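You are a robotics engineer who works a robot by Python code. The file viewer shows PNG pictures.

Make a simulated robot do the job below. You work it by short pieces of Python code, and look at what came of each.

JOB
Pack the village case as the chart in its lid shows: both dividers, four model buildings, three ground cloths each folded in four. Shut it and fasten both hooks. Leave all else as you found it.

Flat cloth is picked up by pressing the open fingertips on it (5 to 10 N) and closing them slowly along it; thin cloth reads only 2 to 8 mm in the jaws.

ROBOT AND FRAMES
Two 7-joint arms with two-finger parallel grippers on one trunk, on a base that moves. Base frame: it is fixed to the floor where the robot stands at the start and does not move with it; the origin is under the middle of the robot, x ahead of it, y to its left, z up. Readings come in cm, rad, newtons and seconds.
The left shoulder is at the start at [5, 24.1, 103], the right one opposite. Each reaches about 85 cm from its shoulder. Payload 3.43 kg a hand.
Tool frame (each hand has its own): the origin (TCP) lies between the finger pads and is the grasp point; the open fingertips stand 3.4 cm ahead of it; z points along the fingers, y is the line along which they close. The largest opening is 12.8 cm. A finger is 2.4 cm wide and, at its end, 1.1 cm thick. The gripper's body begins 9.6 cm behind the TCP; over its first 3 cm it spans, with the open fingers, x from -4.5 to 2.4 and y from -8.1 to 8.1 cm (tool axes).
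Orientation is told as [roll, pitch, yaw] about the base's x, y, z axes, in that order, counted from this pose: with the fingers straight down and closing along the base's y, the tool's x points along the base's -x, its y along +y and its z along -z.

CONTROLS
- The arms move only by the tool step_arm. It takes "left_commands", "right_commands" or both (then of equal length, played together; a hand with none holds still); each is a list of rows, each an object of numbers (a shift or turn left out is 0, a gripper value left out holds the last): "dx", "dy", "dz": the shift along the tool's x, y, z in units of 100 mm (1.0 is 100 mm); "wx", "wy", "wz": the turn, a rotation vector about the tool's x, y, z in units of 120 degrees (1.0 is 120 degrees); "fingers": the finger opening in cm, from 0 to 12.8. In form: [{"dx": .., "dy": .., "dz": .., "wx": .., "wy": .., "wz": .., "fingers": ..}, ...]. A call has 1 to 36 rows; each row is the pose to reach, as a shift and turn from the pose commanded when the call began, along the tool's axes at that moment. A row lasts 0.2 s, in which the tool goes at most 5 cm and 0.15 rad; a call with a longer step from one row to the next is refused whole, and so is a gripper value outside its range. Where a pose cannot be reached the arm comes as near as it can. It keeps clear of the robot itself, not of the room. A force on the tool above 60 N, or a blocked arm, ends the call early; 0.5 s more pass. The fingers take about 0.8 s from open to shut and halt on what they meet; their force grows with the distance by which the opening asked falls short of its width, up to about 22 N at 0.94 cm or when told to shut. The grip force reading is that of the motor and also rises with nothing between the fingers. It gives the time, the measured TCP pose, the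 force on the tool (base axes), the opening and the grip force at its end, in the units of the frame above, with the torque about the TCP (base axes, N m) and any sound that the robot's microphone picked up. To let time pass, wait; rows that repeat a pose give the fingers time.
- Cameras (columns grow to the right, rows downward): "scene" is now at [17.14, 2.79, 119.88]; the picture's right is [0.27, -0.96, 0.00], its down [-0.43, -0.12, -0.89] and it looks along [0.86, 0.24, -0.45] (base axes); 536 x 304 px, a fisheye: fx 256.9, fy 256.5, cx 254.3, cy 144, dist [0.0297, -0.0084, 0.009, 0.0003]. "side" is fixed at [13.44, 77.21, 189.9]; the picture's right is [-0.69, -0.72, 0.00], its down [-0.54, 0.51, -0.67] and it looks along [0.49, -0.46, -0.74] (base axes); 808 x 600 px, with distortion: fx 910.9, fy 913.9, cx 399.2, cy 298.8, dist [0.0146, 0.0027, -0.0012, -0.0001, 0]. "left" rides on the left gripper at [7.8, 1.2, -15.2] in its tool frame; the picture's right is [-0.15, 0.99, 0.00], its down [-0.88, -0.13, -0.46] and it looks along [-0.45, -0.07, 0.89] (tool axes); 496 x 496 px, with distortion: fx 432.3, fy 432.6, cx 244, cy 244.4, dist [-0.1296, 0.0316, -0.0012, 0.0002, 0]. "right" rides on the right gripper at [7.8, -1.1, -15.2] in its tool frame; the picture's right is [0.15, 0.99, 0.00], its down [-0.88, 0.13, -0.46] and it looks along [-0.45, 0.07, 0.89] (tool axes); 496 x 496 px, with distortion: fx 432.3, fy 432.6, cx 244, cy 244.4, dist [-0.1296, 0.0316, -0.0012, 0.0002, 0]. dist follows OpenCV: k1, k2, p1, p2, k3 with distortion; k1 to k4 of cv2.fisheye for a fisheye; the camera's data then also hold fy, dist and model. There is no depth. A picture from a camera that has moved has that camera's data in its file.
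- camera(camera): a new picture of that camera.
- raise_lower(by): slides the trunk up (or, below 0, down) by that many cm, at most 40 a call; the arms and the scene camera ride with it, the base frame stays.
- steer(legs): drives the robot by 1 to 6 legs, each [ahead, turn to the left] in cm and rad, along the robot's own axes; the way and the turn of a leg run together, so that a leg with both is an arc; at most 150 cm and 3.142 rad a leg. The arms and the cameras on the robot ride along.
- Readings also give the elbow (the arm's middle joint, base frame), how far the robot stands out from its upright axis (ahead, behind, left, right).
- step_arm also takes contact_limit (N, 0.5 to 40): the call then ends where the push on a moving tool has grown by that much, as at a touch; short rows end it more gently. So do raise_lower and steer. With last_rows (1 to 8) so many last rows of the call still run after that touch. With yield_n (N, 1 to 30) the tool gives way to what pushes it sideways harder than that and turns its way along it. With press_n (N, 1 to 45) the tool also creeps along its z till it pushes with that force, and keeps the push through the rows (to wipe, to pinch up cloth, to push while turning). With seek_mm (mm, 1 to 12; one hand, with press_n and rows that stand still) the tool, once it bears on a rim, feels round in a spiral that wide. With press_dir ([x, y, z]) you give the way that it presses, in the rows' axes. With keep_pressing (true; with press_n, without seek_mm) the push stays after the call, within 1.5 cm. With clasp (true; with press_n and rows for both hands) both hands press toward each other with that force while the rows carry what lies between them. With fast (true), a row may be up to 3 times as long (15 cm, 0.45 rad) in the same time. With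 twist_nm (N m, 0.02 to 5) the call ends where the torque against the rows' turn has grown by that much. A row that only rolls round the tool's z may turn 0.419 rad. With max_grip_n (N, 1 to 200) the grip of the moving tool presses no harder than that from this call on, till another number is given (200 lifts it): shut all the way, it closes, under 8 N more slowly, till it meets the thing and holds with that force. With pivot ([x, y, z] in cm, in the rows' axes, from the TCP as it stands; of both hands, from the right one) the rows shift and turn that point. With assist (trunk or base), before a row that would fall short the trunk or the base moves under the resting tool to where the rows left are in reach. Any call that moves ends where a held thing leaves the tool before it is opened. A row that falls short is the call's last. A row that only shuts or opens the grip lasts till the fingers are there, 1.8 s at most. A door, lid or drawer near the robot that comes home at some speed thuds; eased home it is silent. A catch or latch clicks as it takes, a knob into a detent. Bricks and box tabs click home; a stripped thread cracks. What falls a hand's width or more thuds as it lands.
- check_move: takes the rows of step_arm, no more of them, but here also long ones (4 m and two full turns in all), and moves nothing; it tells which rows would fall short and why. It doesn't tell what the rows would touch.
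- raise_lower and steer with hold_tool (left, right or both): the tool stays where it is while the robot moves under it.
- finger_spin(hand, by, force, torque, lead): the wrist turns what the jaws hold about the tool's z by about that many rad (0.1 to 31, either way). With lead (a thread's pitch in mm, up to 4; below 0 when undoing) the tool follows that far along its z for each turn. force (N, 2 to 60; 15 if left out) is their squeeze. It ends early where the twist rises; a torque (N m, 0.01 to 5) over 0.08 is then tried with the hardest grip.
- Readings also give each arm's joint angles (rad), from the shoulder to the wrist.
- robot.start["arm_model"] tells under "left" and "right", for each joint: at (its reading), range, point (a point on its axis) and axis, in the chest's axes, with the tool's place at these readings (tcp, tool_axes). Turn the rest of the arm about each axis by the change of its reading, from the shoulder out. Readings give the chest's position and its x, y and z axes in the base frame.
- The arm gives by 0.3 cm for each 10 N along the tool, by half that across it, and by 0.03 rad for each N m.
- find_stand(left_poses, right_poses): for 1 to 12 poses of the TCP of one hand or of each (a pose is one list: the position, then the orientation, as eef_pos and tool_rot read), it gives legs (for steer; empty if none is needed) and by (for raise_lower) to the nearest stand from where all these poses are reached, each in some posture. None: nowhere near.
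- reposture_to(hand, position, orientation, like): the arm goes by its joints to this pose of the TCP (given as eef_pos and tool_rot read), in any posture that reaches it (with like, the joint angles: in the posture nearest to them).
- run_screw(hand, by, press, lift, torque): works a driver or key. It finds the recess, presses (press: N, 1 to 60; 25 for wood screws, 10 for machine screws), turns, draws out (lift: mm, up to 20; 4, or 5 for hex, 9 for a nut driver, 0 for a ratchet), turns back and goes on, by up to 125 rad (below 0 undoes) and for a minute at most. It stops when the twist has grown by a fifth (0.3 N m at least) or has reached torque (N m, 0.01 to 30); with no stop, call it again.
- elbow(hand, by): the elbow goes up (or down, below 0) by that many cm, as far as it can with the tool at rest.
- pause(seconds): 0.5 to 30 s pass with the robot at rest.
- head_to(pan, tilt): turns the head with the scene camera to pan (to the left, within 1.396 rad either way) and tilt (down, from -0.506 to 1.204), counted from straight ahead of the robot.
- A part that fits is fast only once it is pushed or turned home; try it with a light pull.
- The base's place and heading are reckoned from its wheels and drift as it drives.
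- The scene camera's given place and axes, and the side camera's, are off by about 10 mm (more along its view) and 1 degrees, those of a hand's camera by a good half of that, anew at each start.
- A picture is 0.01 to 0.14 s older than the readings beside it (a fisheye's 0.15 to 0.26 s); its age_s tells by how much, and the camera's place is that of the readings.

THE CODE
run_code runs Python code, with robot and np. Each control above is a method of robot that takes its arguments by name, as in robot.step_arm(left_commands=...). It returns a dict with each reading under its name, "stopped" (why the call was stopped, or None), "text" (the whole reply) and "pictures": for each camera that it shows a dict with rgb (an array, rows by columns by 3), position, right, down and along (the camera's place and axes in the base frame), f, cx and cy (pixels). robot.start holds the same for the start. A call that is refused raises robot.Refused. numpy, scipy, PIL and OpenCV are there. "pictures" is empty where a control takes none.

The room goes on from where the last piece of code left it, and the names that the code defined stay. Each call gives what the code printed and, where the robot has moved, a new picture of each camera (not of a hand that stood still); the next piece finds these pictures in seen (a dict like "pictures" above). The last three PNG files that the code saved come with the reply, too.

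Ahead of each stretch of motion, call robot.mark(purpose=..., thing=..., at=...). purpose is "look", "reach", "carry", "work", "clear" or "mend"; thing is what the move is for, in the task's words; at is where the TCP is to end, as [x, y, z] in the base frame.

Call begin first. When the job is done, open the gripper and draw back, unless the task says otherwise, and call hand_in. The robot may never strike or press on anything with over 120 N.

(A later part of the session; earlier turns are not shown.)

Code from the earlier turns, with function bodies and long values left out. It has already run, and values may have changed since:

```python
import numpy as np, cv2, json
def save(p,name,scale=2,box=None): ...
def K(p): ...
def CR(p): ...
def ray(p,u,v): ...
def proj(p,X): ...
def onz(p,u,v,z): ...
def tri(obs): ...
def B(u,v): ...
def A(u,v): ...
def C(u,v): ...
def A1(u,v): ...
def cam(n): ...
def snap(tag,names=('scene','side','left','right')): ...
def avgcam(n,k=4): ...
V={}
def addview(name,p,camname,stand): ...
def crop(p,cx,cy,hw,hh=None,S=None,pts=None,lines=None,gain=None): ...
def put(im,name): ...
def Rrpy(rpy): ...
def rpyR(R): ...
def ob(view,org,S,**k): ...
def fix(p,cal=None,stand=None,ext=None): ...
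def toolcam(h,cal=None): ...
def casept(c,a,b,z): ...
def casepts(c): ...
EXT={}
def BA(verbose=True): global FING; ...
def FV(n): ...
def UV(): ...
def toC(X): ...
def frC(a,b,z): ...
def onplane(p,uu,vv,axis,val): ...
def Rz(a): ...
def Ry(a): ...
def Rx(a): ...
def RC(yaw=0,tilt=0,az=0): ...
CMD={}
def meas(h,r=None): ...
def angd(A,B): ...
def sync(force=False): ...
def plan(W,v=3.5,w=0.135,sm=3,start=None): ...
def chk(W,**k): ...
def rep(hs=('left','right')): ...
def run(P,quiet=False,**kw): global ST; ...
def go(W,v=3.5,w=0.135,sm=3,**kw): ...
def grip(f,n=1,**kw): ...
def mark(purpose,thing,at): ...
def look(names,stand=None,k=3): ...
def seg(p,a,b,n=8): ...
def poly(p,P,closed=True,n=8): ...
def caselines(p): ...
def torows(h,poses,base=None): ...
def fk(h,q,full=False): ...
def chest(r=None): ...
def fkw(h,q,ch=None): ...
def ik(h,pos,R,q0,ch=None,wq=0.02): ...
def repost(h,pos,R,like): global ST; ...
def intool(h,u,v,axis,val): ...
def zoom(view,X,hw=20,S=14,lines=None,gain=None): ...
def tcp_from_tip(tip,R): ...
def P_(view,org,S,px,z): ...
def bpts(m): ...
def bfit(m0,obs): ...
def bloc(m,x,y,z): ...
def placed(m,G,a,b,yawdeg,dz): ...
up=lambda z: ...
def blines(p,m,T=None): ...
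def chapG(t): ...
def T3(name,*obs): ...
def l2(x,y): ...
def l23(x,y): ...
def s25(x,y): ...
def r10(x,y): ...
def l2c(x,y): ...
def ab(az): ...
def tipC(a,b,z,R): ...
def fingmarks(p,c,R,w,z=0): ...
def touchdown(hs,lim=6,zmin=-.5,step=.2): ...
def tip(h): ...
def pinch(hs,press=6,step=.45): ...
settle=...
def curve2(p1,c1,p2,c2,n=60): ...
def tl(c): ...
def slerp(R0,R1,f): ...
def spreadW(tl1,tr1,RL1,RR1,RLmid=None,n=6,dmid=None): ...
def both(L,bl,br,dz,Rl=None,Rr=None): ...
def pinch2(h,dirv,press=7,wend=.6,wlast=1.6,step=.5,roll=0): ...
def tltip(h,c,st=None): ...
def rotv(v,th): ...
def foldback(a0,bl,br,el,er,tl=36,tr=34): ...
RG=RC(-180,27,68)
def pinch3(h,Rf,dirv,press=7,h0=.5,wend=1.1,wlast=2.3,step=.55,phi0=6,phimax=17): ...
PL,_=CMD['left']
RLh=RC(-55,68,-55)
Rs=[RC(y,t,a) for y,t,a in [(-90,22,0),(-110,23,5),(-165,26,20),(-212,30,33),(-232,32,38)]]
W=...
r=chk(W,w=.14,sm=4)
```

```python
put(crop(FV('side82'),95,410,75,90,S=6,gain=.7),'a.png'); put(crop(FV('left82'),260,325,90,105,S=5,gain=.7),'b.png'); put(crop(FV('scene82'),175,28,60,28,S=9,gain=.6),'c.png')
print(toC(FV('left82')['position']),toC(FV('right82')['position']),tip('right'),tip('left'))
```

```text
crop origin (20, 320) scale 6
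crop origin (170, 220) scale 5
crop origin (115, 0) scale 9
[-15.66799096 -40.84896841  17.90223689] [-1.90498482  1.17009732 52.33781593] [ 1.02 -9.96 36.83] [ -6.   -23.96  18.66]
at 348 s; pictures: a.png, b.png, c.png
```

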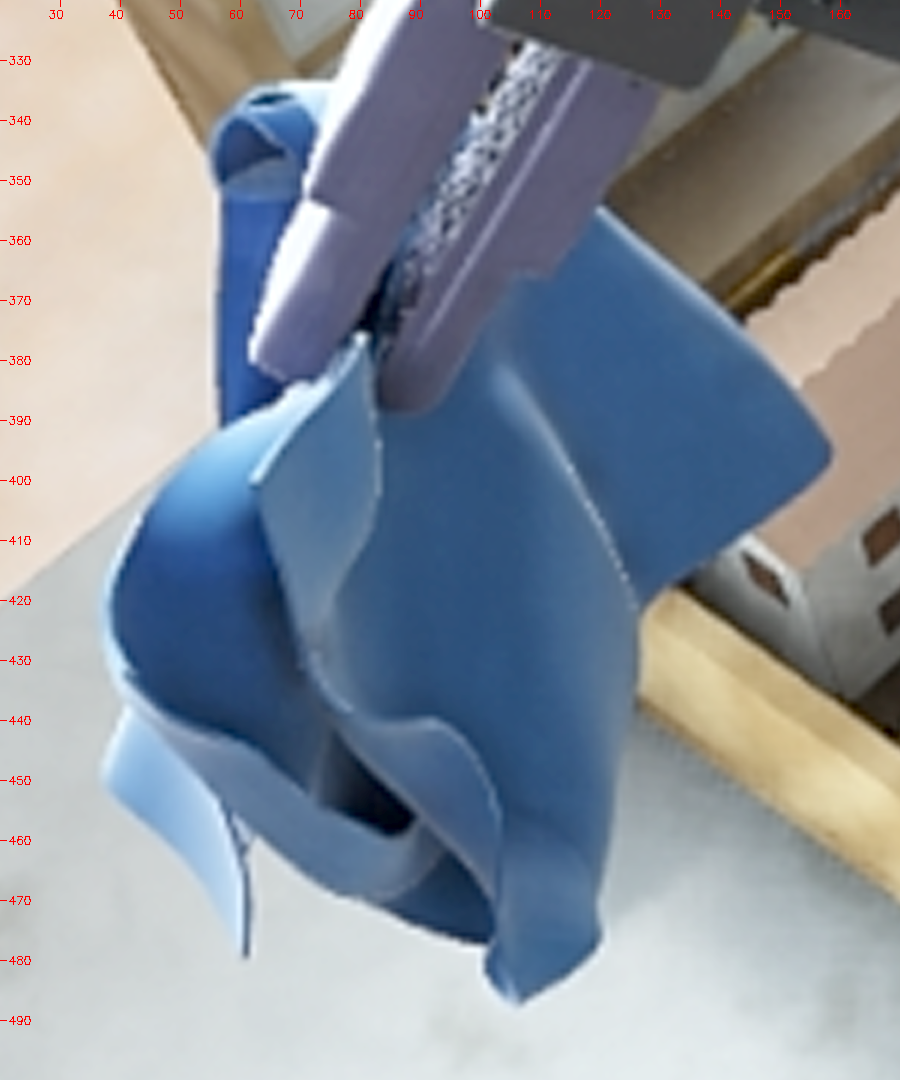

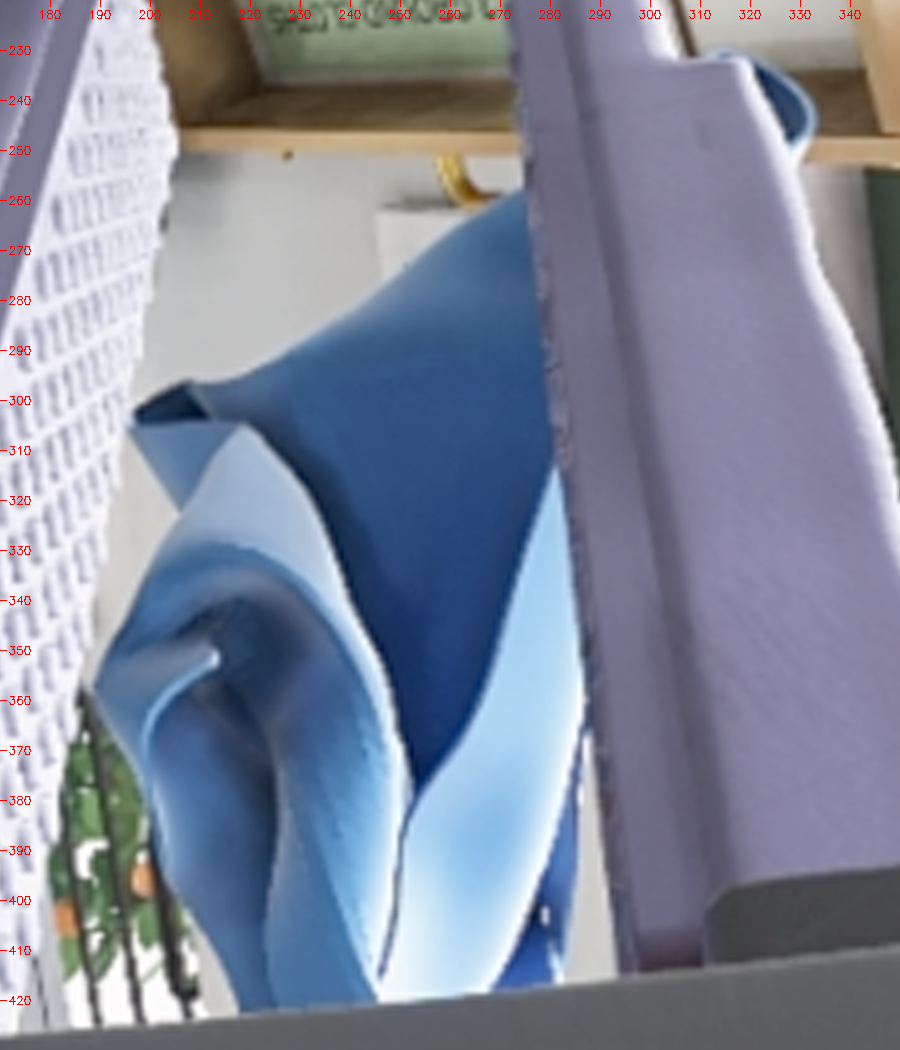

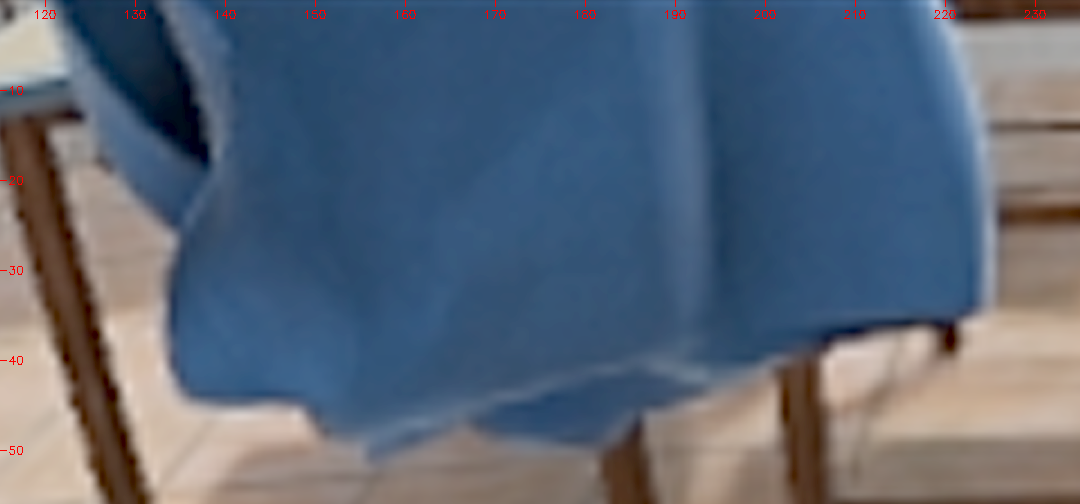

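```python
i=look(['scene','side','left','right'])
print(i)
rep()
```

```text
views 83
83
t 343.9 stopped: None []
left C [ -7.8  -26.53  19.74] rpy [ -0.4 -67.6 -54.6] F [0.5, -0.7, -1.2] w 3.13 g 0.1 q [1.59, 1.754, -1.529, 2.068, 2.513, -0.764, -1.026] elb [-49. -52.  27.]
right C [-0.4  -8.84 39.5 ] rpy [-32.1  -0.2 127.8] F [0.2, -1.0, 0.2] w 0.54 g 21.7 q [2.4, -0.077, -1.751, 0.944, -0.963, 1.344, 1.963] elb [-25.  23.  49.]
at 348 s; pictures: none, as the robot has not moved
```

```python
import os
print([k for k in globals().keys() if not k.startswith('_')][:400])
p=FV('side83'); print(p.keys())
put(crop(FV('side83'),404,300,404,300,S=1.5),'a.png')
put(crop(FV('scene83'),268,152,268,152,S=2.4),'b.png')
put(crop(FV('left83'),248,248,248,248,S=2),'c.png')
print(os.getcwd())
```

```text
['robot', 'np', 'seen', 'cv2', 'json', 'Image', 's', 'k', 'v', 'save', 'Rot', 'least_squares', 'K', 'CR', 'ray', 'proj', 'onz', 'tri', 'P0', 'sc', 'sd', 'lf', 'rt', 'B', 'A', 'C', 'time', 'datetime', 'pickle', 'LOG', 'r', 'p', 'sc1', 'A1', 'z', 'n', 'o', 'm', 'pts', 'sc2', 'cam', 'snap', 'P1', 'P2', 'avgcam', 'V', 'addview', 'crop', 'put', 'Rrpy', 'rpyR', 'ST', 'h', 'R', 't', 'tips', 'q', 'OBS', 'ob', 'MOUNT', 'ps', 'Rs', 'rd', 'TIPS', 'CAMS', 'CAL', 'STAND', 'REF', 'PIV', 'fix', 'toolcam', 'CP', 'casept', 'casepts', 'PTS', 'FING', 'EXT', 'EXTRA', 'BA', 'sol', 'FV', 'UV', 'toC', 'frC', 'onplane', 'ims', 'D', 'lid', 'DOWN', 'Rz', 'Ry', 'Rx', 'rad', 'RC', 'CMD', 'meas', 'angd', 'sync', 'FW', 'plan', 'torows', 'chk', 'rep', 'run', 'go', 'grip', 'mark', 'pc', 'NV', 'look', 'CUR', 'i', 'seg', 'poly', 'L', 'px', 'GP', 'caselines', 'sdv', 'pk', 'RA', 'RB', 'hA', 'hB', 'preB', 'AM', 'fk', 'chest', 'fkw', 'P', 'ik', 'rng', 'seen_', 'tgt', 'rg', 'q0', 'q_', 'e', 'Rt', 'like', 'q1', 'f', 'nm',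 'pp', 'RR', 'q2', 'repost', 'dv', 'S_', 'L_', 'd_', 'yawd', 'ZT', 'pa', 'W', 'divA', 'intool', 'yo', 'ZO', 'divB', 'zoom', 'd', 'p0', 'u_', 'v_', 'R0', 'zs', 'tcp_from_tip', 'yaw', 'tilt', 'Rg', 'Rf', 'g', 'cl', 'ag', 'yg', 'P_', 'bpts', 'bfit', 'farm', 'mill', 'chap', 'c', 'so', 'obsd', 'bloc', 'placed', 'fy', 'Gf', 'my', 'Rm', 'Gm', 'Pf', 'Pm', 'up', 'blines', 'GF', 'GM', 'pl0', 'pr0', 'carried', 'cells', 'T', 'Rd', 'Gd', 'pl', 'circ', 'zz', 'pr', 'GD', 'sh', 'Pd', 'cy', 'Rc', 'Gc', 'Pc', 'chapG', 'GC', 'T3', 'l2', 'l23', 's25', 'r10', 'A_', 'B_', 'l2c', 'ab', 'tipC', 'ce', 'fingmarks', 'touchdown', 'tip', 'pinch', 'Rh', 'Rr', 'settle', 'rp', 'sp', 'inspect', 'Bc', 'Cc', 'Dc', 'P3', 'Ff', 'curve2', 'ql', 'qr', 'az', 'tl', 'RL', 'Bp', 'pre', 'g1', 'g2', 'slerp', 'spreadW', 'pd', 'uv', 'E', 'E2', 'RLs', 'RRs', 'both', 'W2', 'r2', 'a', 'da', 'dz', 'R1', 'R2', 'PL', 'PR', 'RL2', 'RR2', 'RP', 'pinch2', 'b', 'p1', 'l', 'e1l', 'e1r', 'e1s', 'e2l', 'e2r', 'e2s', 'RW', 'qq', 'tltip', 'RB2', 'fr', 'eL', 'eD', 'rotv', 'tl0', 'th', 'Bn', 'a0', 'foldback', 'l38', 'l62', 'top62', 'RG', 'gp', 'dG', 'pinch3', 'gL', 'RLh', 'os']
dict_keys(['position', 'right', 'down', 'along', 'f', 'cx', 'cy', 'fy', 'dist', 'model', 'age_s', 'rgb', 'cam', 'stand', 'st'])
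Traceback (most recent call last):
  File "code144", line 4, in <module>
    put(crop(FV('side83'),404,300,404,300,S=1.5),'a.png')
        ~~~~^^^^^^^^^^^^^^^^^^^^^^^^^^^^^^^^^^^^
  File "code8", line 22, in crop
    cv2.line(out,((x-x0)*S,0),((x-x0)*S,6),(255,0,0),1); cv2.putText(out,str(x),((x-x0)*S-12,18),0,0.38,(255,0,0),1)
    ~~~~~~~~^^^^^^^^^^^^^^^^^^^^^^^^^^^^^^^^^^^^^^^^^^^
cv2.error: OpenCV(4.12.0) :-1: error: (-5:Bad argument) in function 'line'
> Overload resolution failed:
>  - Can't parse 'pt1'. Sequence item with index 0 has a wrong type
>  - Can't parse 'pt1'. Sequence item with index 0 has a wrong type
at 348 s; pictures: none, as the robot has not moved
```

```python
put(crop(FV('side83'),404,300,404,300,S=2),'a.png')
put(crop(FV('scene83'),268,152,268,152,S=3),'b.png')
put(crop(FV('left83'),248,248,248,248,S=2),'c.png')
```

```text
crop origin (0, 0) scale 2
crop origin (0, 0) scale 3
crop origin (0, 0) scale 2
at 348 s; pictures: a.png, b.png, c.png
```

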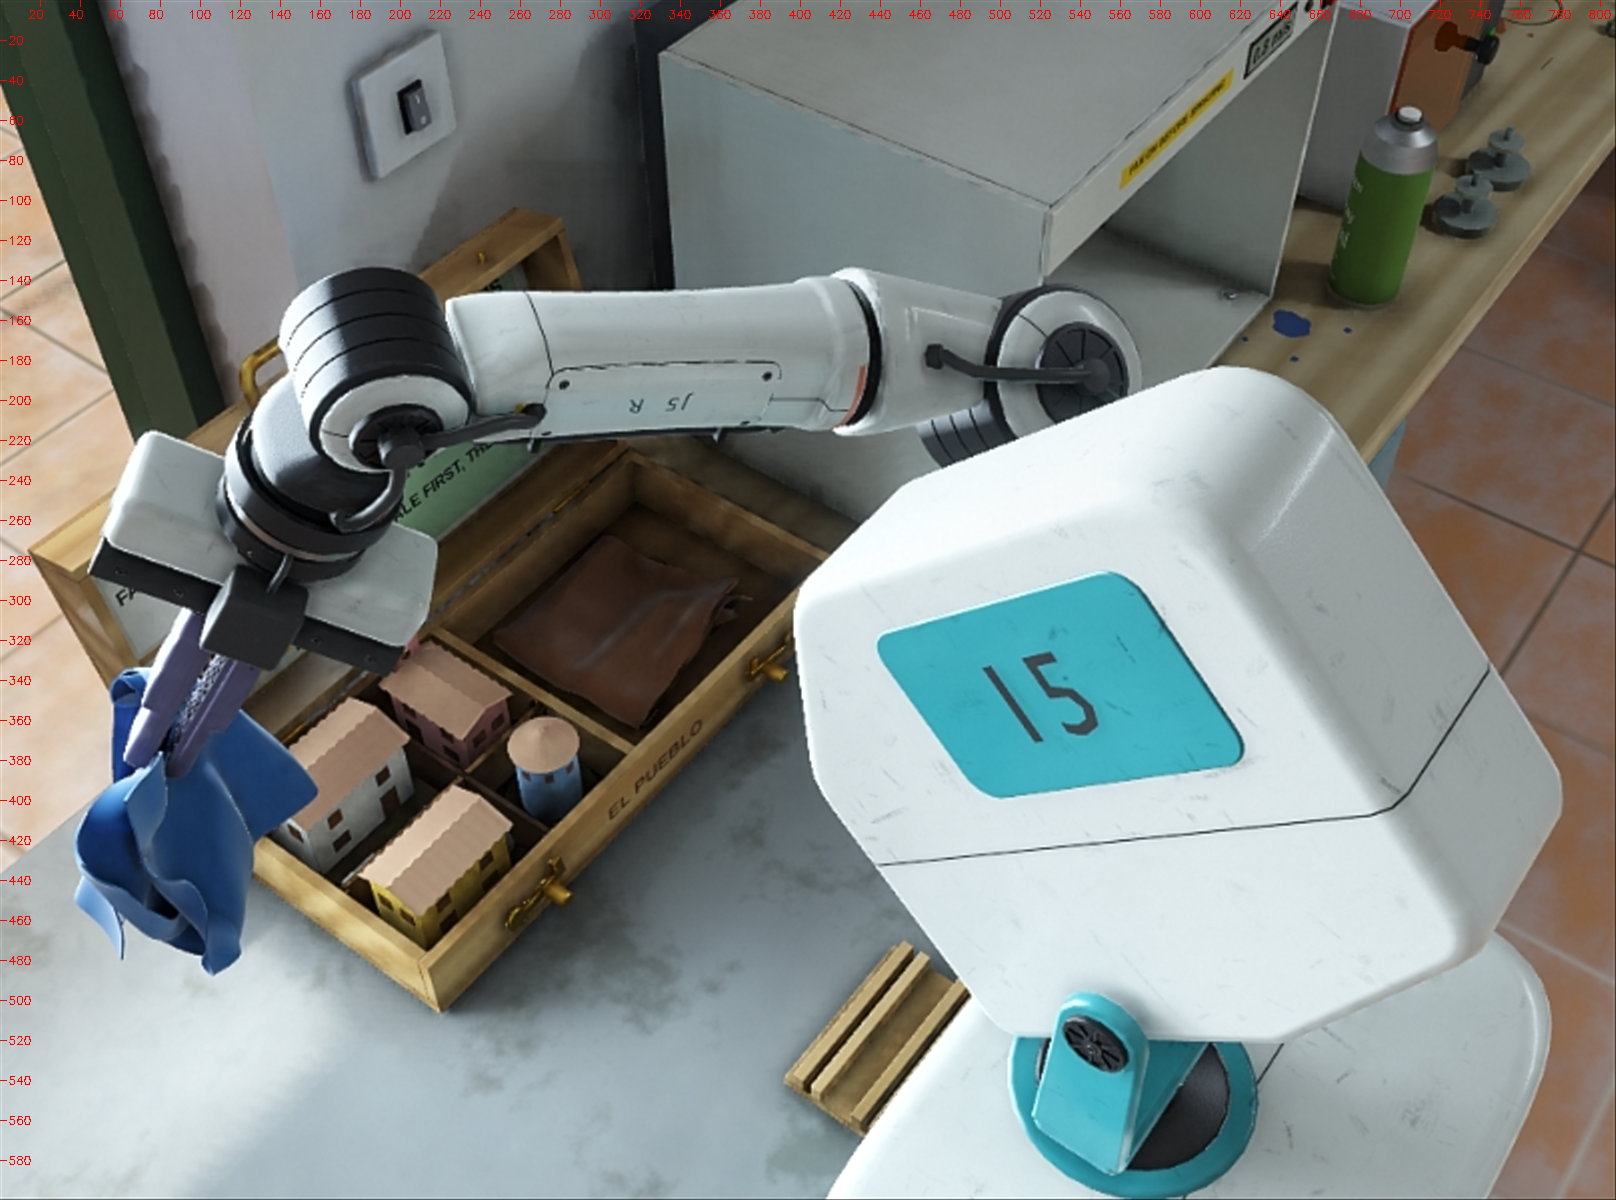

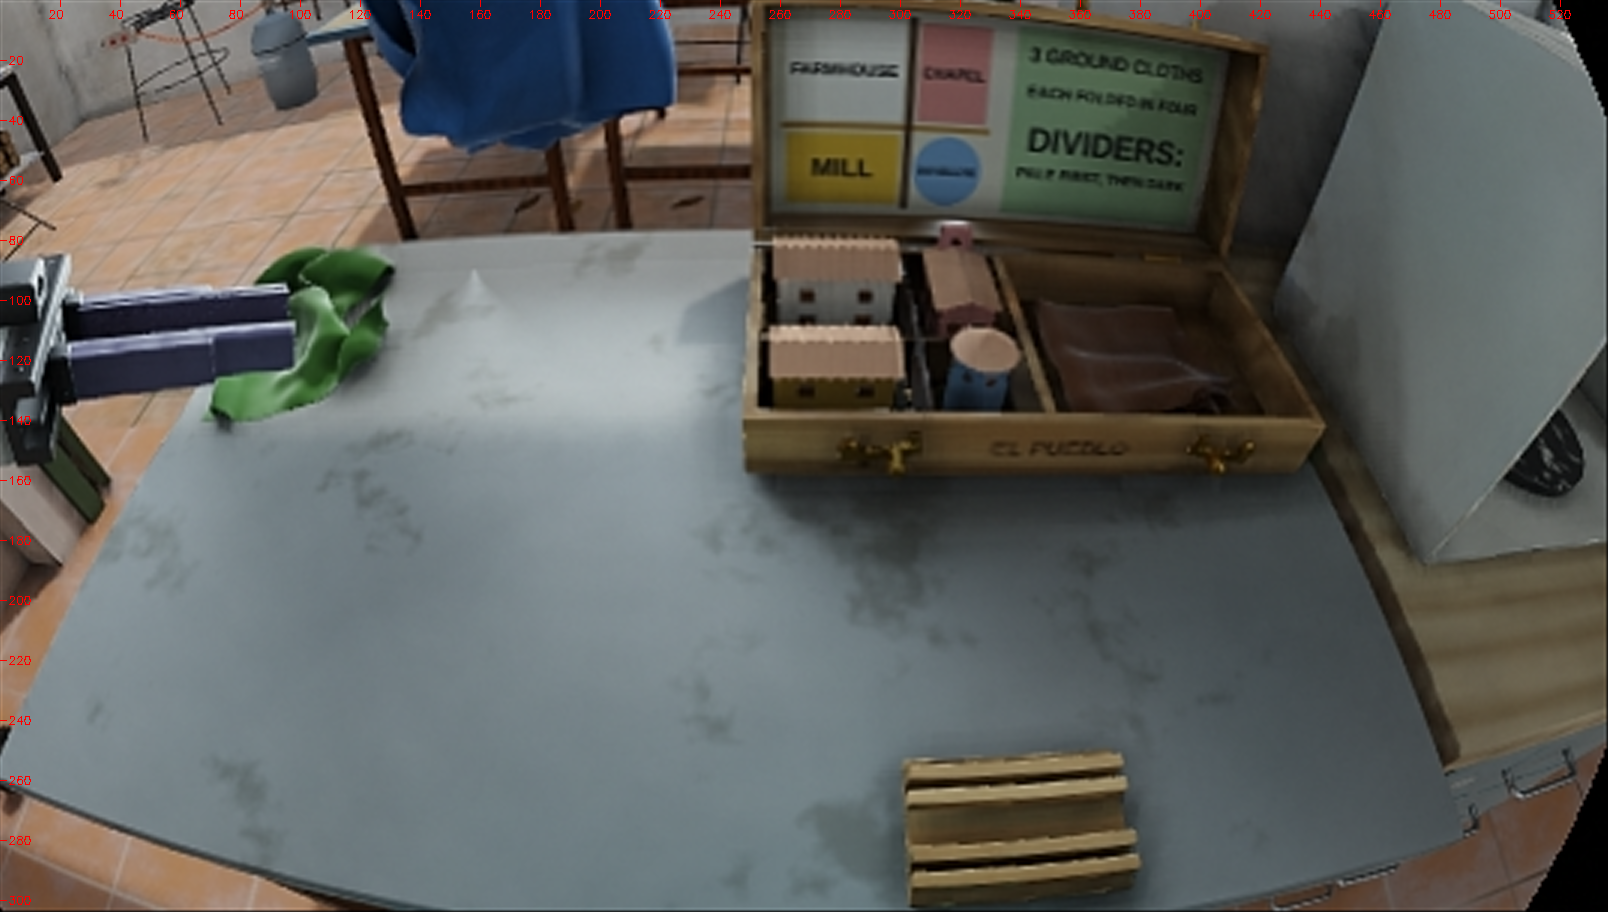

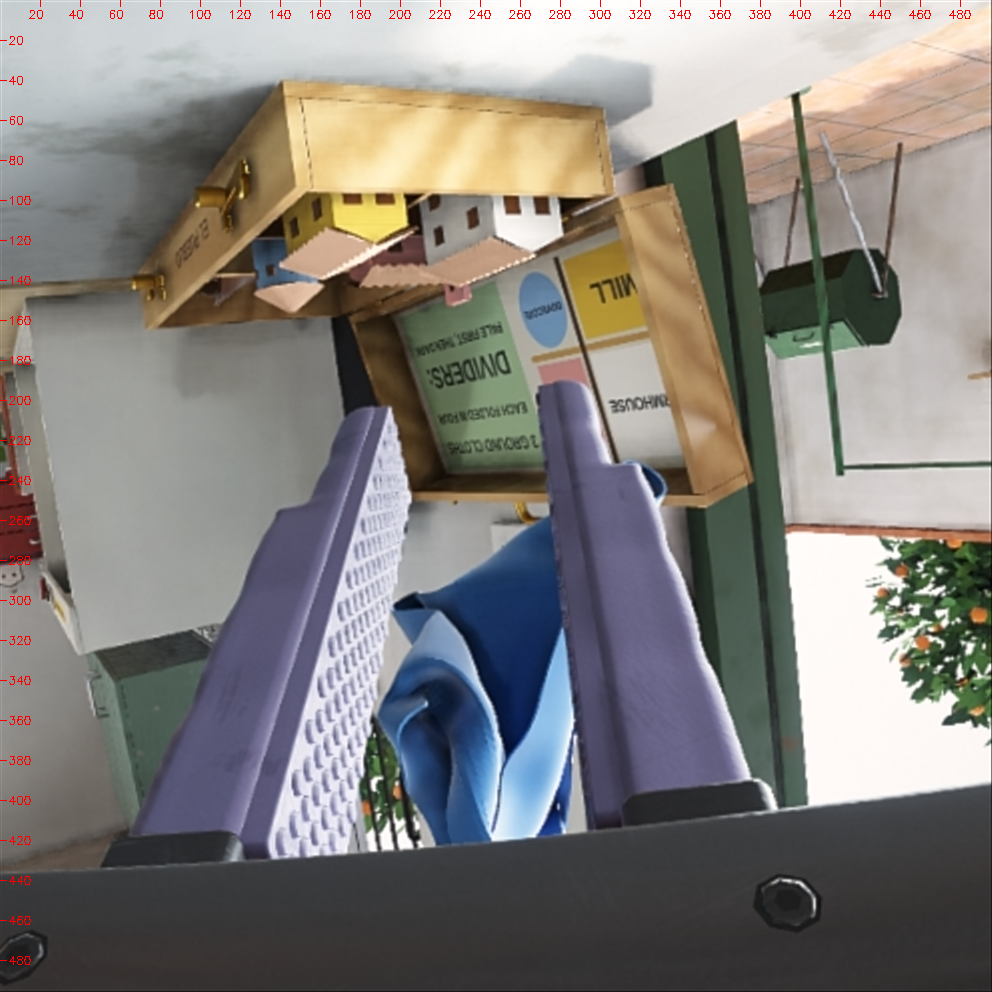

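```python
put(crop(FV('side83'),100,410,85,90,S=6,gain=1.3),'a.png')
put(crop(FV('right83'),248,248,248,248,S=2,gain=1.3),'b.png')
put(crop(FV('left83'),260,325,90,105,S=5,gain=1.2),'c.png')
```

```text
crop origin (15, 320) scale 6
crop origin (0, 0) scale 2
crop origin (170, 220) scale 5
at 348 s; pictures: a.png, b.png, c.png
```

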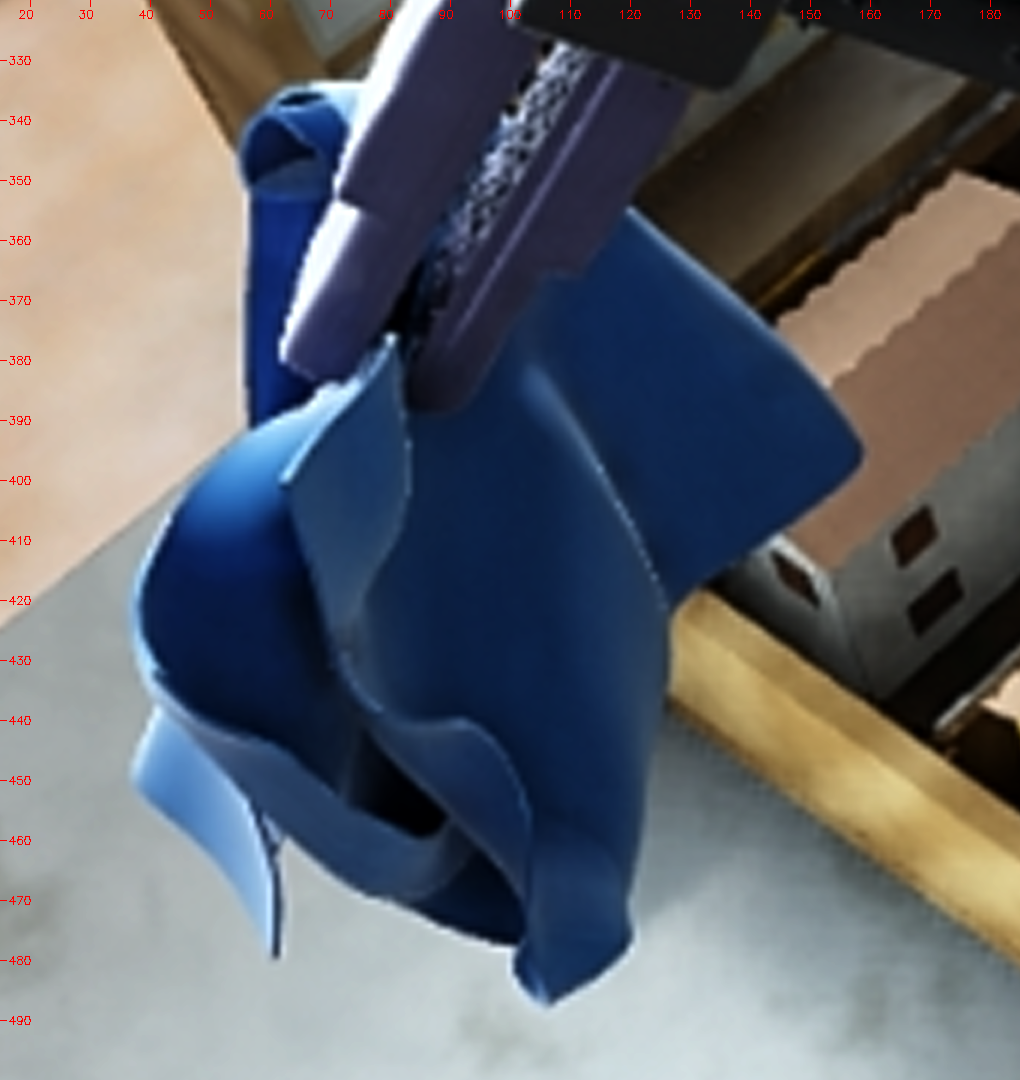

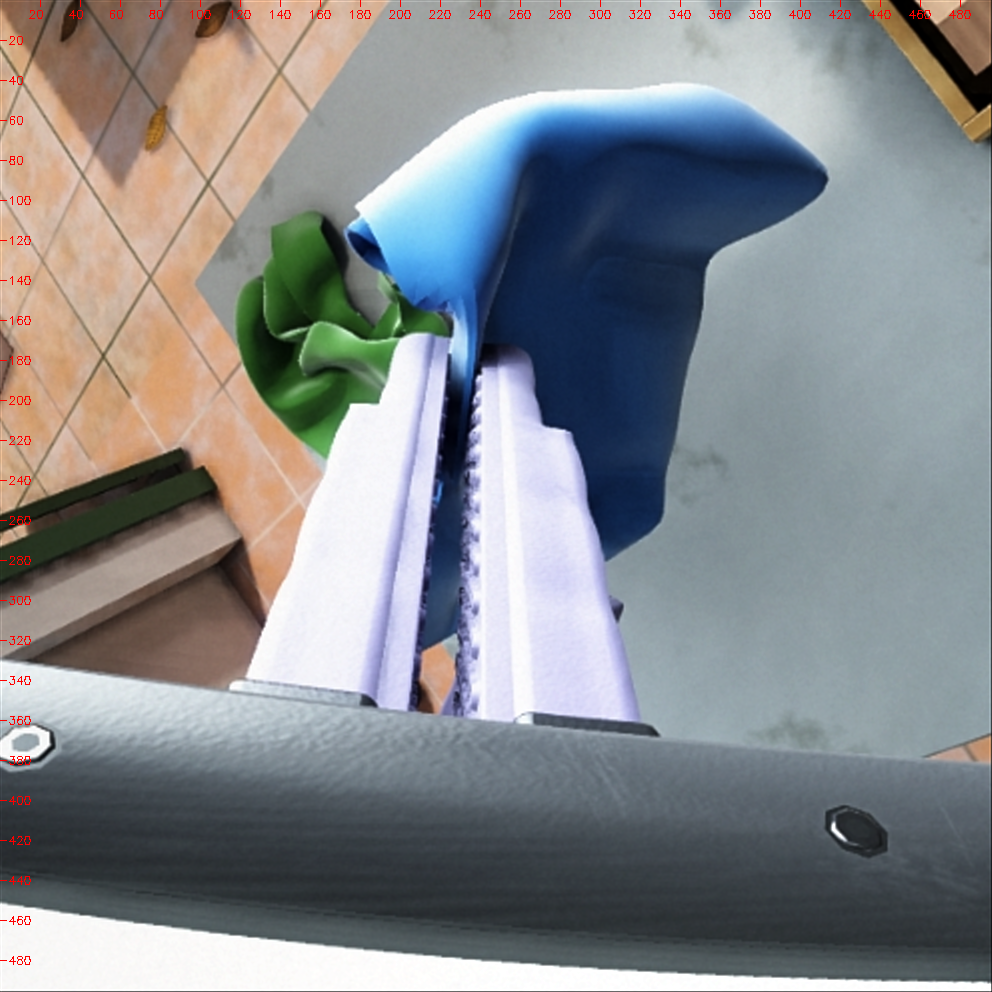

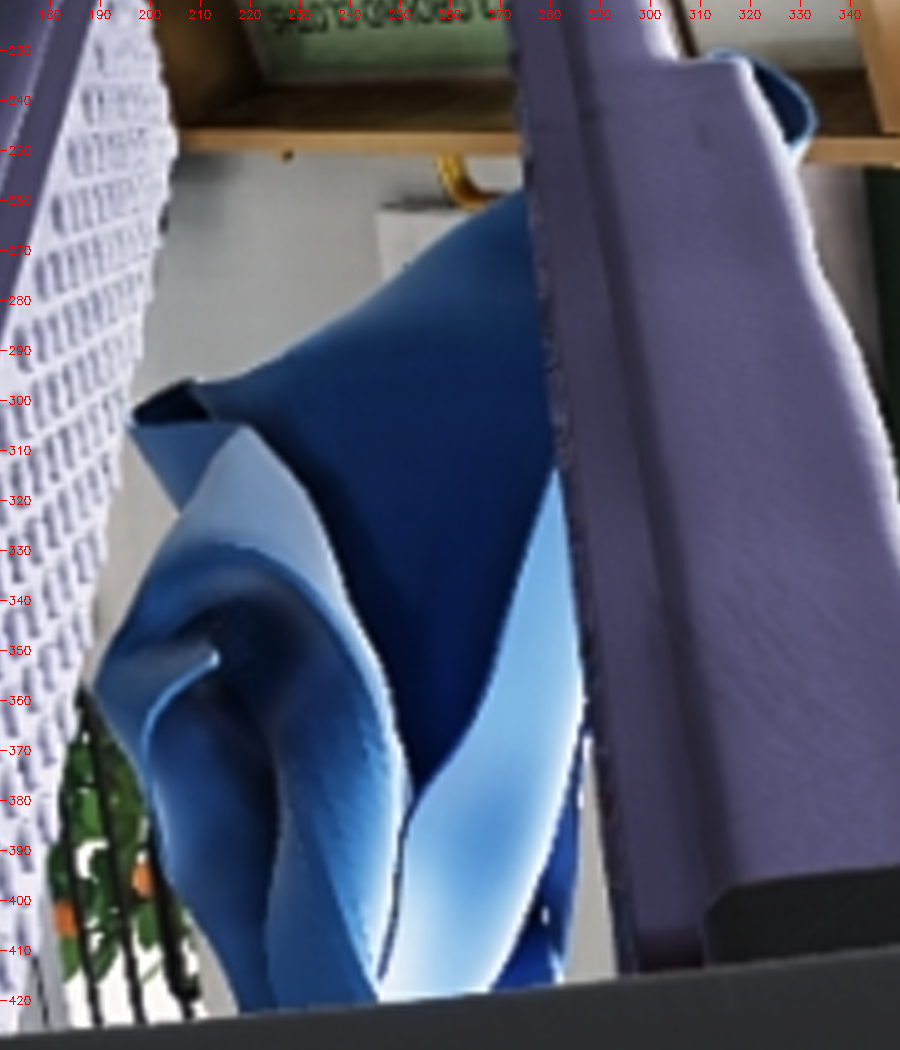

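```python
def epi(pa,u,v,pb,zs=np.arange(18,40,1.0)):
    out=[]
    for z in zs:
        c=onplane(pa,u,v,2,z)
        out.append((z,np.round(c,1),np.round(proj(pb,frC(c)),0)))
    return out
S=FV('side83');Lf=FV('left83');Sc=FV('scene83');Rt_=FV('right83')
print(onplane(S,61,480,2,25))
for (u,v) in [(61,480),(37,449),(106,487),(158,396),(81,376),(62,401),(57,345)]:
    print('side',u,v)
    for z in [20,22,24,26,28,30,32,34,36,38]:
        c=np.array(onplane(S,u,v,2,z)); X=frC(c)
        print('   ',np.round(c,1),'L',np.round(proj(Lf,X)),'Sc',np.round(proj(Sc,X)),'R',np.round(proj(Rt_,X)))
```

```text
[  1.8335543  -15.58989859  25.        ]
side 61 480
Traceback (most recent call last):
  File "code147", line 12, in <module>
    c=np.array(onplane(S,u,v,2,z)); X=frC(c)
                                      ~~~^^^
TypeError: frC() missing 2 required positional arguments: 'b' and 'z'
at 348 s; pictures: none, as the robot has not moved
```

```python
def epi(pa,u,v,others,zs):
    for z in zs:
        c=np.array(onplane(pa,u,v,2,z)); X=frC(*c)
        print('   ',np.round(c,1),*[(n,np.round(proj(FV(n),X)).astype(int).ravel().tolist()) for n in others])
for (u,v) in [(61,480),(37,449),(106,487),(158,396),(62,401)]:
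    print('side',u,v)
    epi(S,u,v,['left83','scene83','right83'],[22,24,26,28,30,32,34,36])
```

```text
side 61 480
    [  4.  -14.9  22. ] ('left83', [294, 257]) ('scene83', [160, 55]) ('right83', [274, 156])
    [  2.6 -15.4  24. ] ('left83', [286, 287]) ('scene83', [153, 49]) ('right83', [268, 180])
    [  1.1 -15.8  26. ] ('left83', [277, 319]) ('scene83', [144, 42]) ('right83', [262, 205])
    [ -0.3 -16.3  28. ] ('left83', [268, 353]) ('scene83', [135, 35]) ('right83', [256, 233])
    [ -1.8 -16.8  30. ] ('left83', [258, 389]) ('scene83', [125, 27]) ('right83', [249, 263])
    [ -3.2 -17.2  32. ] ('left83', [248, 426]) ('scene83', [114, 18]) ('right83', [241, 297])
    [ -4.7 -17.7  34. ] ('left83', [237, 465]) ('scene83', [103, 8]) ('right83', [232, 333])
    [ -6.1 -18.2  36. ] ('left83', [226, 506]) ('scene83', [90, -2]) ('right83', [223, 373])
side 37 449
    [  9.2 -13.9  22. ] ('left83', [335, 246]) ('scene83', [174, 43]) ('right83', [244, 97])
    [  7.6 -14.4  24. ] ('left83', [328, 273]) ('scene83', [167, 37]) ('right83', [238, 119])
    [  6.  -14.9  26. ] ('left83', [321, 302]) ('scene83', [159, 30]) ('right83', [231, 143])
    [  4.5 -15.4  28. ] ('left83', [312, 333]) ('scene83', [151, 23]) ('right83', [224, 170])
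    [  2.9 -15.9  30. ] ('left83', [304, 365]) ('scene83', [143, 15]) ('right83', [216, 199])
    [  1.3 -16.4  32. ] ('left83', [294, 399]) ('scene83', [133, 7]) ('right83', [208, 231])
    [ -0.3 -16.9  34. ] ('left83', [284, 435]) ('scene83', [123, -2]) ('right83', [198, 267])
    [ -1.8 -17.4  36. ] ('left83', [274, 472]) ('scene83', [111, -12]) ('right83', [188, 307])
side 106 487
    [ -0.5 -12.7  22. ] ('left83', [229, 266]) ('scene83', [165, 67]) ('right83', [327, 186])
    [ -1.8 -13.2  24. ] ('left83', [220, 297]) ('scene83', [156, 60]) ('right83', [323, 211])
    [ -3.1 -13.7  26. ] ('left83', [211, 330]) ('scene83', [147, 53]) ('right83', [318, 239])
    [ -4.5 -14.2  28. ] ('left83', [202, 364]) ('scene83', [137, 45]) ('right83', [312, 268])
    [ -5.8 -14.8  30. ] ('left83', [192, 400]) ('scene83', [125, 36]) ('right83', [306, 301])
    [ -7.1 -15.3  32. ] ('left83', [182, 437]) ('scene83', [113, 26]) ('right83', [298, 337])
    [ -8.5 -15.8  34. ] ('left83', [171, 476]) ('scene83', [100, 16]) ('right83', [291, 375])
    [ -9.8 -16.3  36. ] ('left83', [160, 516]) ('scene83', [86, 5]) ('right83', [282, 418])
side 158 396
    [ 3.9 -1.3 22. ] ('left83', [211, 254]) ('scene83', [238, 52]) ('right83', [419, 31])
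    [ 2.4 -2.1 24. ] ('left83', [205, 276]) ('scene83', [232, 45]) ('right83', [417, 56])
    [ 1.  -2.9 26. ] ('left83', [199, 300]) ('scene83', [225, 37]) ('right83', [414, 85])
    [-0.4 -3.7 28. ] ('left83', [192, 325]) ('scene83', [217, 28]) ('right83', [410, 117])
    [-1.9 -4.5 30. ] ('left83', [184, 351]) ('scene83', [208, 18]) ('right83', [406, 153])
    [-3.3 -5.3 32. ] ('left83', [177, 379]) ('scene83', [198, 7]) ('right83', [401, 195])
    [-4.8 -6.1 34. ] ('left83', [169, 408]) ('scene83', [187, -5]) ('right83', [395, 242])
    [-6.2 -6.9 36. ] ('left83', [160, 438]) ('scene83', [175, -18]) ('right83', [387, 295])
side 62 401
    [12.1 -8.1 22. ] ('left83', [317, 241]) ('scene83', [206, 35]) ('right83', [270, 13])
    [10.4 -8.8 24. ] ('left83', [310, 264]) ('scene83', [200, 29]) ('right83', [265, 35])
    [ 8.8 -9.4 26. ] ('left83', [304, 289]) ('scene83', [193, 22]) ('right83', [258, 58])
    [  7.2 -10.1  28. ] ('left83', [297, 315]) ('scene83', [186, 14]) ('right83', [251, 85])
    [  5.5 -10.7  30. ] ('left83', [290, 342]) ('scene83', [178, 6]) ('right83', [243, 115])
    [  3.9 -11.3  32. ] ('left83', [282, 371]) ('scene83', [170, -2]) ('right83', [234, 149])
    [  2.2 -12.   34. ] ('left83', [273, 402]) ('scene83', [160, -12]) ('right83', [224, 187])
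    [  0.6 -12.6  36. ] ('left83', [264, 434]) ('scene83', [150, -22]) ('right83', [212, 229])
at 348 s; pictures: none, as the robot has not moved
```

```python
put(crop(FV('scene83'),175,35,65,35,S=10,gain=1.8),'a.png')
put(crop(FV('scene82'),175,35,65,35,S=10,gain=1.8),'b.png')
print([k for k in V.keys()][-30:])
```

```text
crop origin (110, 0) scale 10
crop origin (110, 0) scale 10
['scene73', 'left73', 'side73', 'scene74', 'left74', 'side74', 'scene75', 'left75', 'right75', 'right76', 'scene76', 'right77', 'right78', 'right79', 'scene79', 'scene80', 'left80', 'right80', 'side80', 'scene81', 'right81', 'side81', 'scene82', 'left82', 'right82', 'side82', 'scene83', 'side83', 'left83', 'right83']
at 348 s; pictures: a.png, b.png
```

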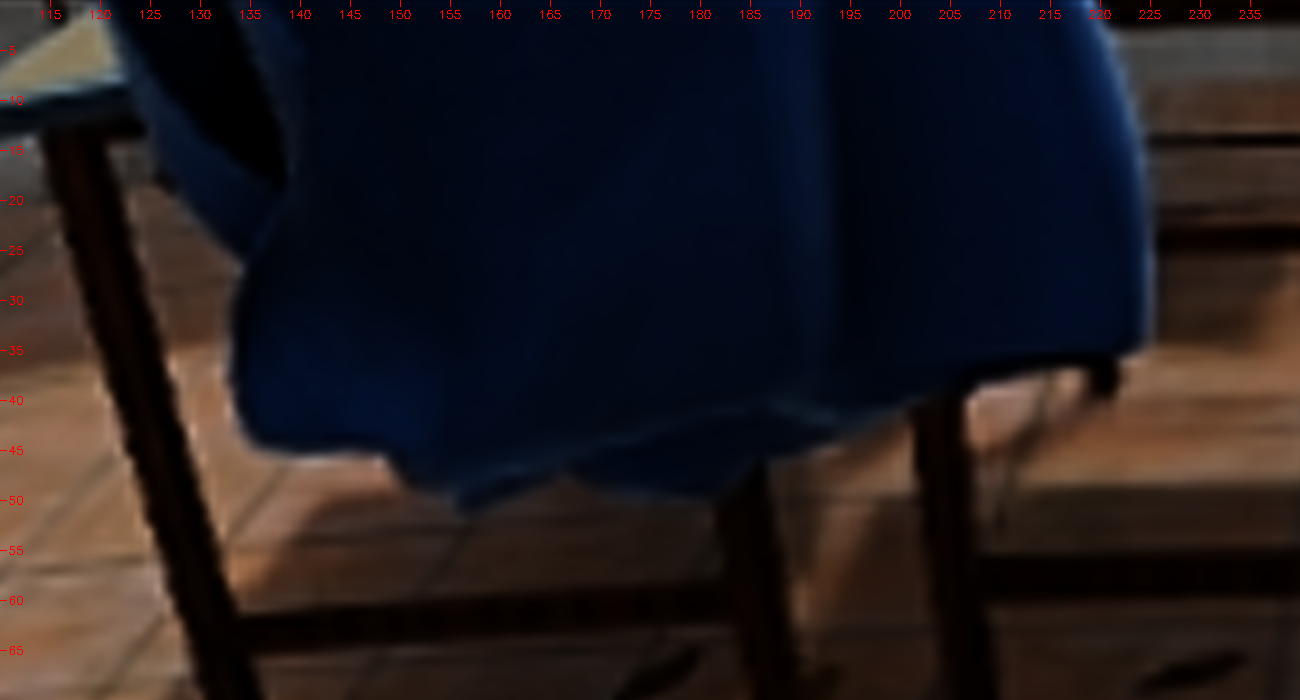

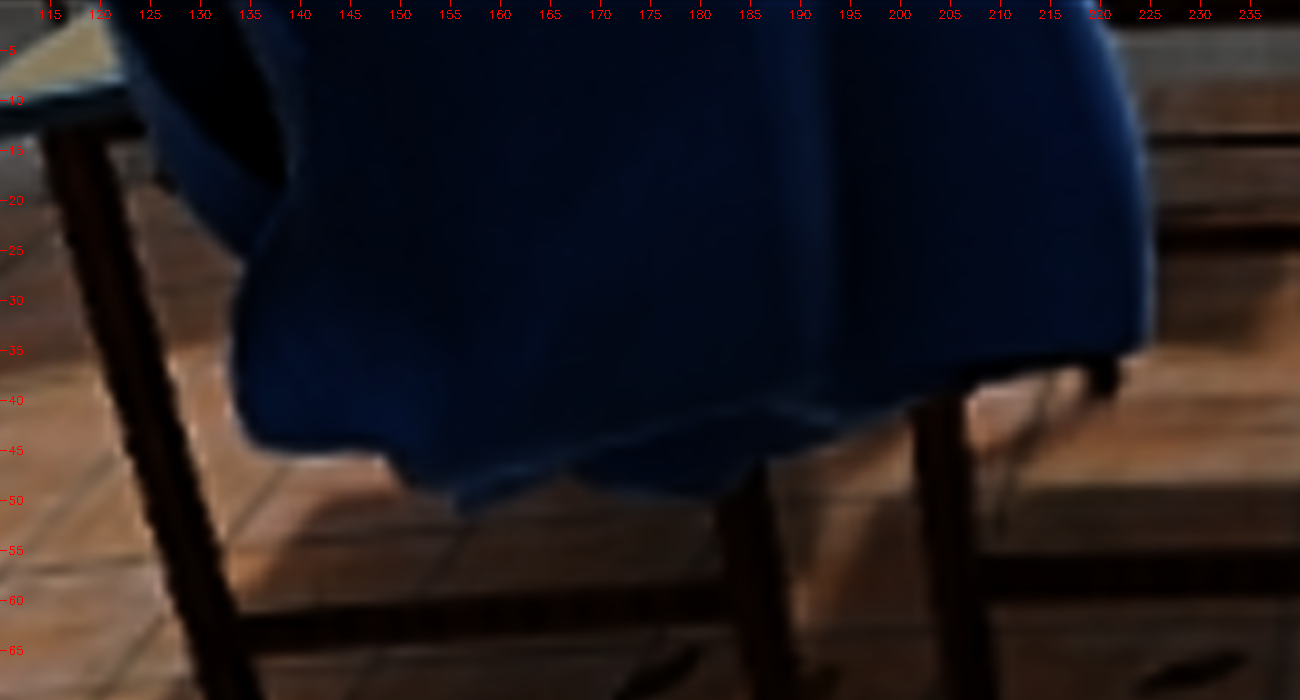

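```python
T3('tip',('side83',61,480),('scene83',156,51))
def epl(pa,u,v,others,bs):
    for b in bs:
        c=np.array(onplane(pa,u,v,1,b)); X=frC(*c)
        print('   ',np.round(c,1),*[(n,np.round(proj(FV(n),X)).astype(int).ravel().tolist()) for n in others])
for (u,v) in [(281,313),(268,355),(252,382),(245,420),(288,355),(270,420),(333,245),(315,231),(213,352)]:
    print('left',u,v); epl(Lf,u,v,['side83','scene83','right83'],[-18,-17,-16,-15,-14,-12,-10,-8])
```

```text
tip [  3.1 -15.1  23.3] [0.05 0.05]
left 281 313
    [  0. -18.  25.] ('side83', [54, 507]) ('scene83', [131, 52]) ('right83', [259, 228])
    [  0.7 -17.   25.3] ('side83', [56, 494]) ('scene83', [138, 48]) ('right83', [260, 215])
    [  1.4 -16.   25.6] ('side83', [59, 482]) ('scene83', [144, 44]) ('right83', [262, 202])
    [  2.1 -15.   25.9] ('side83', [62, 470]) ('scene83', [151, 40]) ('right83', [263, 188])
    [  2.7 -14.   26.2] ('side83', [64, 458]) ('scene83', [158, 36]) ('right83', [265, 173])
    [  4.1 -12.   26.8] ('side83', [70, 435]) ('scene83', [171, 28]) ('right83', [268, 141])
    [  5.5 -10.   27.4] ('side83', [75, 412]) ('scene83', [184, 21]) ('right83', [271, 105])
    [ 6.9 -8.  28. ] ('side83', [79, 389]) ('scene83', [198, 14]) ('right83', [275, 66])
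left 268 355
    [ -1.4 -18.   27.4] ('side83', [56, 502]) ('scene83', [123, 42]) ('right83', [253, 254])
    [ -0.8 -17.   27.8] ('side83', [59, 489]) ('scene83', [130, 37]) ('right83', [254, 242])
    [ -0.2 -16.   28.2] ('side83', [62, 476]) ('scene83', [137, 33]) ('right83', [256, 230])
    [  0.5 -15.   28.7] ('side83', [65, 463]) ('scene83', [144, 28]) ('right83', [257, 216])
    [  1.1 -14.   29.1] ('side83', [67, 450]) ('scene83', [151, 23]) ('right83', [258, 202])
    [  2.3 -12.   29.9] ('side83', [73, 426]) ('scene83', [164, 14]) ('right83', [261, 171])
    [  3.6 -10.   30.7] ('side83', [78, 401]) ('scene83', [178, 5]) ('right83', [264, 136])
    [ 4.8 -8.  31.6] ('side83', [83, 378]) ('scene83', [192, -3]) ('right83', [267, 95])
left 252 382
    [ -2.9 -18.   28.8] ('side83', [62, 502]) ('scene83', [117, 38]) ('right83', [256, 278])
    [ -2.3 -17.   29.2] ('side83', [65, 489]) ('scene83', [123, 33]) ('right83', [257, 267])
    [ -1.7 -16.   29.7] ('side83', [68, 476]) ('scene83', [130, 28]) ('right83', [258, 256])
    [ -1.2 -15.   30.2] ('side83', [71, 463]) ('scene83', [137, 22]) ('right83', [260, 244])
    [ -0.6 -14.   30.7] ('side83', [74, 450]) ('scene83', [144, 17]) ('right83', [261, 231])
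    [  0.5 -12.   31.6] ('side83', [80, 425]) ('scene83', [158, 7]) ('right83', [264, 203])
    [  1.6 -10.   32.6] ('side83', [86, 400]) ('scene83', [173, -3]) ('right83', [268, 170])
    [ 2.7 -8.  33.5] ('side83', [92, 375]) ('scene83', [187, -13]) ('right83', [273, 131])
left 245 420
    [ -3.8 -18.   31. ] ('side83', [61, 494]) ('scene83', [110, 26]) ('right83', [246, 302])
    [ -3.2 -17.   31.6] ('side83', [64, 480]) ('scene83', [116, 20]) ('right83', [247, 293])
    [ -2.7 -16.   32.2] ('side83', [68, 467]) ('scene83', [123, 14]) ('right83', [247, 283])
    [ -2.2 -15.   32.8] ('side83', [71, 453]) ('scene83', [130, 8]) ('right83', [248, 272])
    [ -1.7 -14.   33.3] ('side83', [74, 439]) ('scene83', [137, 2]) ('right83', [248, 261])
    [ -0.6 -12.   34.5] ('side83', [80, 413]) ('scene83', [152, -10]) ('right83', [250, 234])
    [  0.4 -10.   35.7] ('side83', [86, 386]) ('scene83', [167, -22]) ('right83', [252, 203])
    [ 1.5 -8.  36.8] ('side83', [92, 360]) ('scene83', [182, -33]) ('right83', [254, 164])
left 288 355
    [  0.1 -18.   27.9] ('side83', [44, 491]) ('scene83', [127, 35]) ('right83', [238, 239])
    [  0.8 -17.   28.3] ('side83', [47, 477]) ('scene83', [134, 30]) ('right83', [238, 226])
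    [  1.5 -16.   28.8] ('side83', [49, 464]) ('scene83', [140, 25]) ('right83', [237, 212])
    [  2.2 -15.   29.2] ('side83', [51, 451]) ('scene83', [147, 21]) ('right83', [237, 197])
    [  2.9 -14.   29.6] ('side83', [54, 438]) ('scene83', [154, 16]) ('right83', [237, 181])
    [  4.3 -12.   30.5] ('side83', [58, 413]) ('scene83', [168, 6]) ('right83', [237, 147])
    [  5.7 -10.   31.4] ('side83', [63, 388]) ('scene83', [181, -2]) ('right83', [236, 107])
    [ 7.  -8.  32.2] ('side83', [67, 363]) ('scene83', [195, -11]) ('right83', [236, 62])
left 270 420
    [ -1.9 -18.   31.8] ('side83', [46, 480]) ('scene83', [114, 17]) ('right83', [224, 284])
    [ -1.3 -17.   32.4] ('side83', [49, 466]) ('scene83', [121, 11]) ('right83', [223, 273])
    [ -0.7 -16.   33. ] ('side83', [51, 451]) ('scene83', [128, 4]) ('right83', [221, 261])
    [ -0.1 -15.   33.6] ('side83', [54, 437]) ('scene83', [135, -2]) ('right83', [220, 248])
    [  0.5 -14.   34.2] ('side83', [56, 423]) ('scene83', [142, -8]) ('right83', [218, 234])
    [  1.7 -12.   35.4] ('side83', [62, 395]) ('scene83', [157, -20]) ('right83', [214, 202])
    [  2.9 -10.   36.6] ('side83', [66, 368]) ('scene83', [172, -32]) ('right83', [209, 164])
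    [ 4.1 -8.  37.8] ('side83', [71, 341]) ('scene83', [187, -42]) ('right83', [204, 116])
left 333 245
    [  5.2 -18.   21.3] ('side83', [31, 499]) ('scene83', [148, 57]) ('right83', [245, 166])
    [  6.1 -17.   21.4] ('side83', [33, 487]) ('scene83', [154, 54]) ('right83', [245, 150])
    [  7.  -16.   21.6] ('side83', [35, 475]) ('scene83', [160, 50]) ('right83', [245, 134])
    [  7.9 -15.   21.7] ('side83', [37, 463]) ('scene83', [167, 47]) ('right83', [246, 118])
    [  8.8 -14.   21.9] ('side83', [39, 452]) ('scene83', [173, 44]) ('right83', [246, 101])
    [ 10.7 -12.   22.2] ('side83', [42, 429]) ('scene83', [185, 38]) ('right83', [247, 65])
    [ 12.5 -10.   22.5] ('side83', [45, 408]) ('scene83', [197, 32]) ('right83', [248, 27])
    [14.3 -8.  22.8] ('side83', [48, 387]) ('scene83', [208, 27]) ('right83', [249, -13])
left 315 231
    [  3.7 -18.   20.1] ('side83', [44, 512]) ('scene83', [146, 67]) ('right83', [262, 177])
    [  4.5 -17.   20.2] ('side83', [46, 501]) ('scene83', [153, 64]) ('right83', [263, 163])
    [  5.4 -16.   20.3] ('side83', [49, 489]) ('scene83', [159, 61]) ('right83', [265, 148])
    [  6.2 -15.   20.4] ('side83', [51, 478]) ('scene83', [165, 58]) ('right83', [266, 132])
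    [  7.1 -14.   20.5] ('side83', [53, 467]) ('scene83', [172, 55]) ('right83', [268, 117])
    [  8.8 -12.   20.6] ('side83', [57, 446]) ('scene83', [184, 49]) ('right83', [271, 84])
    [ 10.5 -10.   20.8] ('side83', [61, 425]) ('scene83', [196, 44]) ('right83', [274, 49])
    [12.2 -8.  21. ] ('side83', [65, 405]) ('scene83', [207, 39]) ('right83', [277, 12])
left 213 352
    [ -5.2 -18.   26.1] ('side83', [86, 530]) ('scene83', [115, 62]) ('right83', [292, 289])
    [ -4.8 -17.   26.4] ('side83', [90, 518]) ('scene83', [121, 58]) ('right83', [295, 281])
    [ -4.3 -16.   26.8] ('side83', [94, 506]) ('scene83', [128, 53]) ('right83', [299, 271])
    [ -3.9 -15.   27.1] ('side83', [98, 494]) ('scene83', [135, 49]) ('right83', [304, 261])
    [ -3.4 -14.   27.5] ('side83', [102, 482]) ('scene83', [142, 45]) ('right83', [308, 251])
    [ -2.5 -12.   28.2] ('side83', [110, 459]) ('scene83', [156, 36]) ('right83', [318, 228])
    [ -1.6 -10.   28.9] ('side83', [117, 437]) ('scene83', [170, 28]) ('right83', [329, 202])
    [-0.7 -8.  29.7] ('side83', [124, 415]) ('scene83', [185, 19]) ('right83', [341, 172])
at 348 s; pictures: none, as the robot has not moved
```

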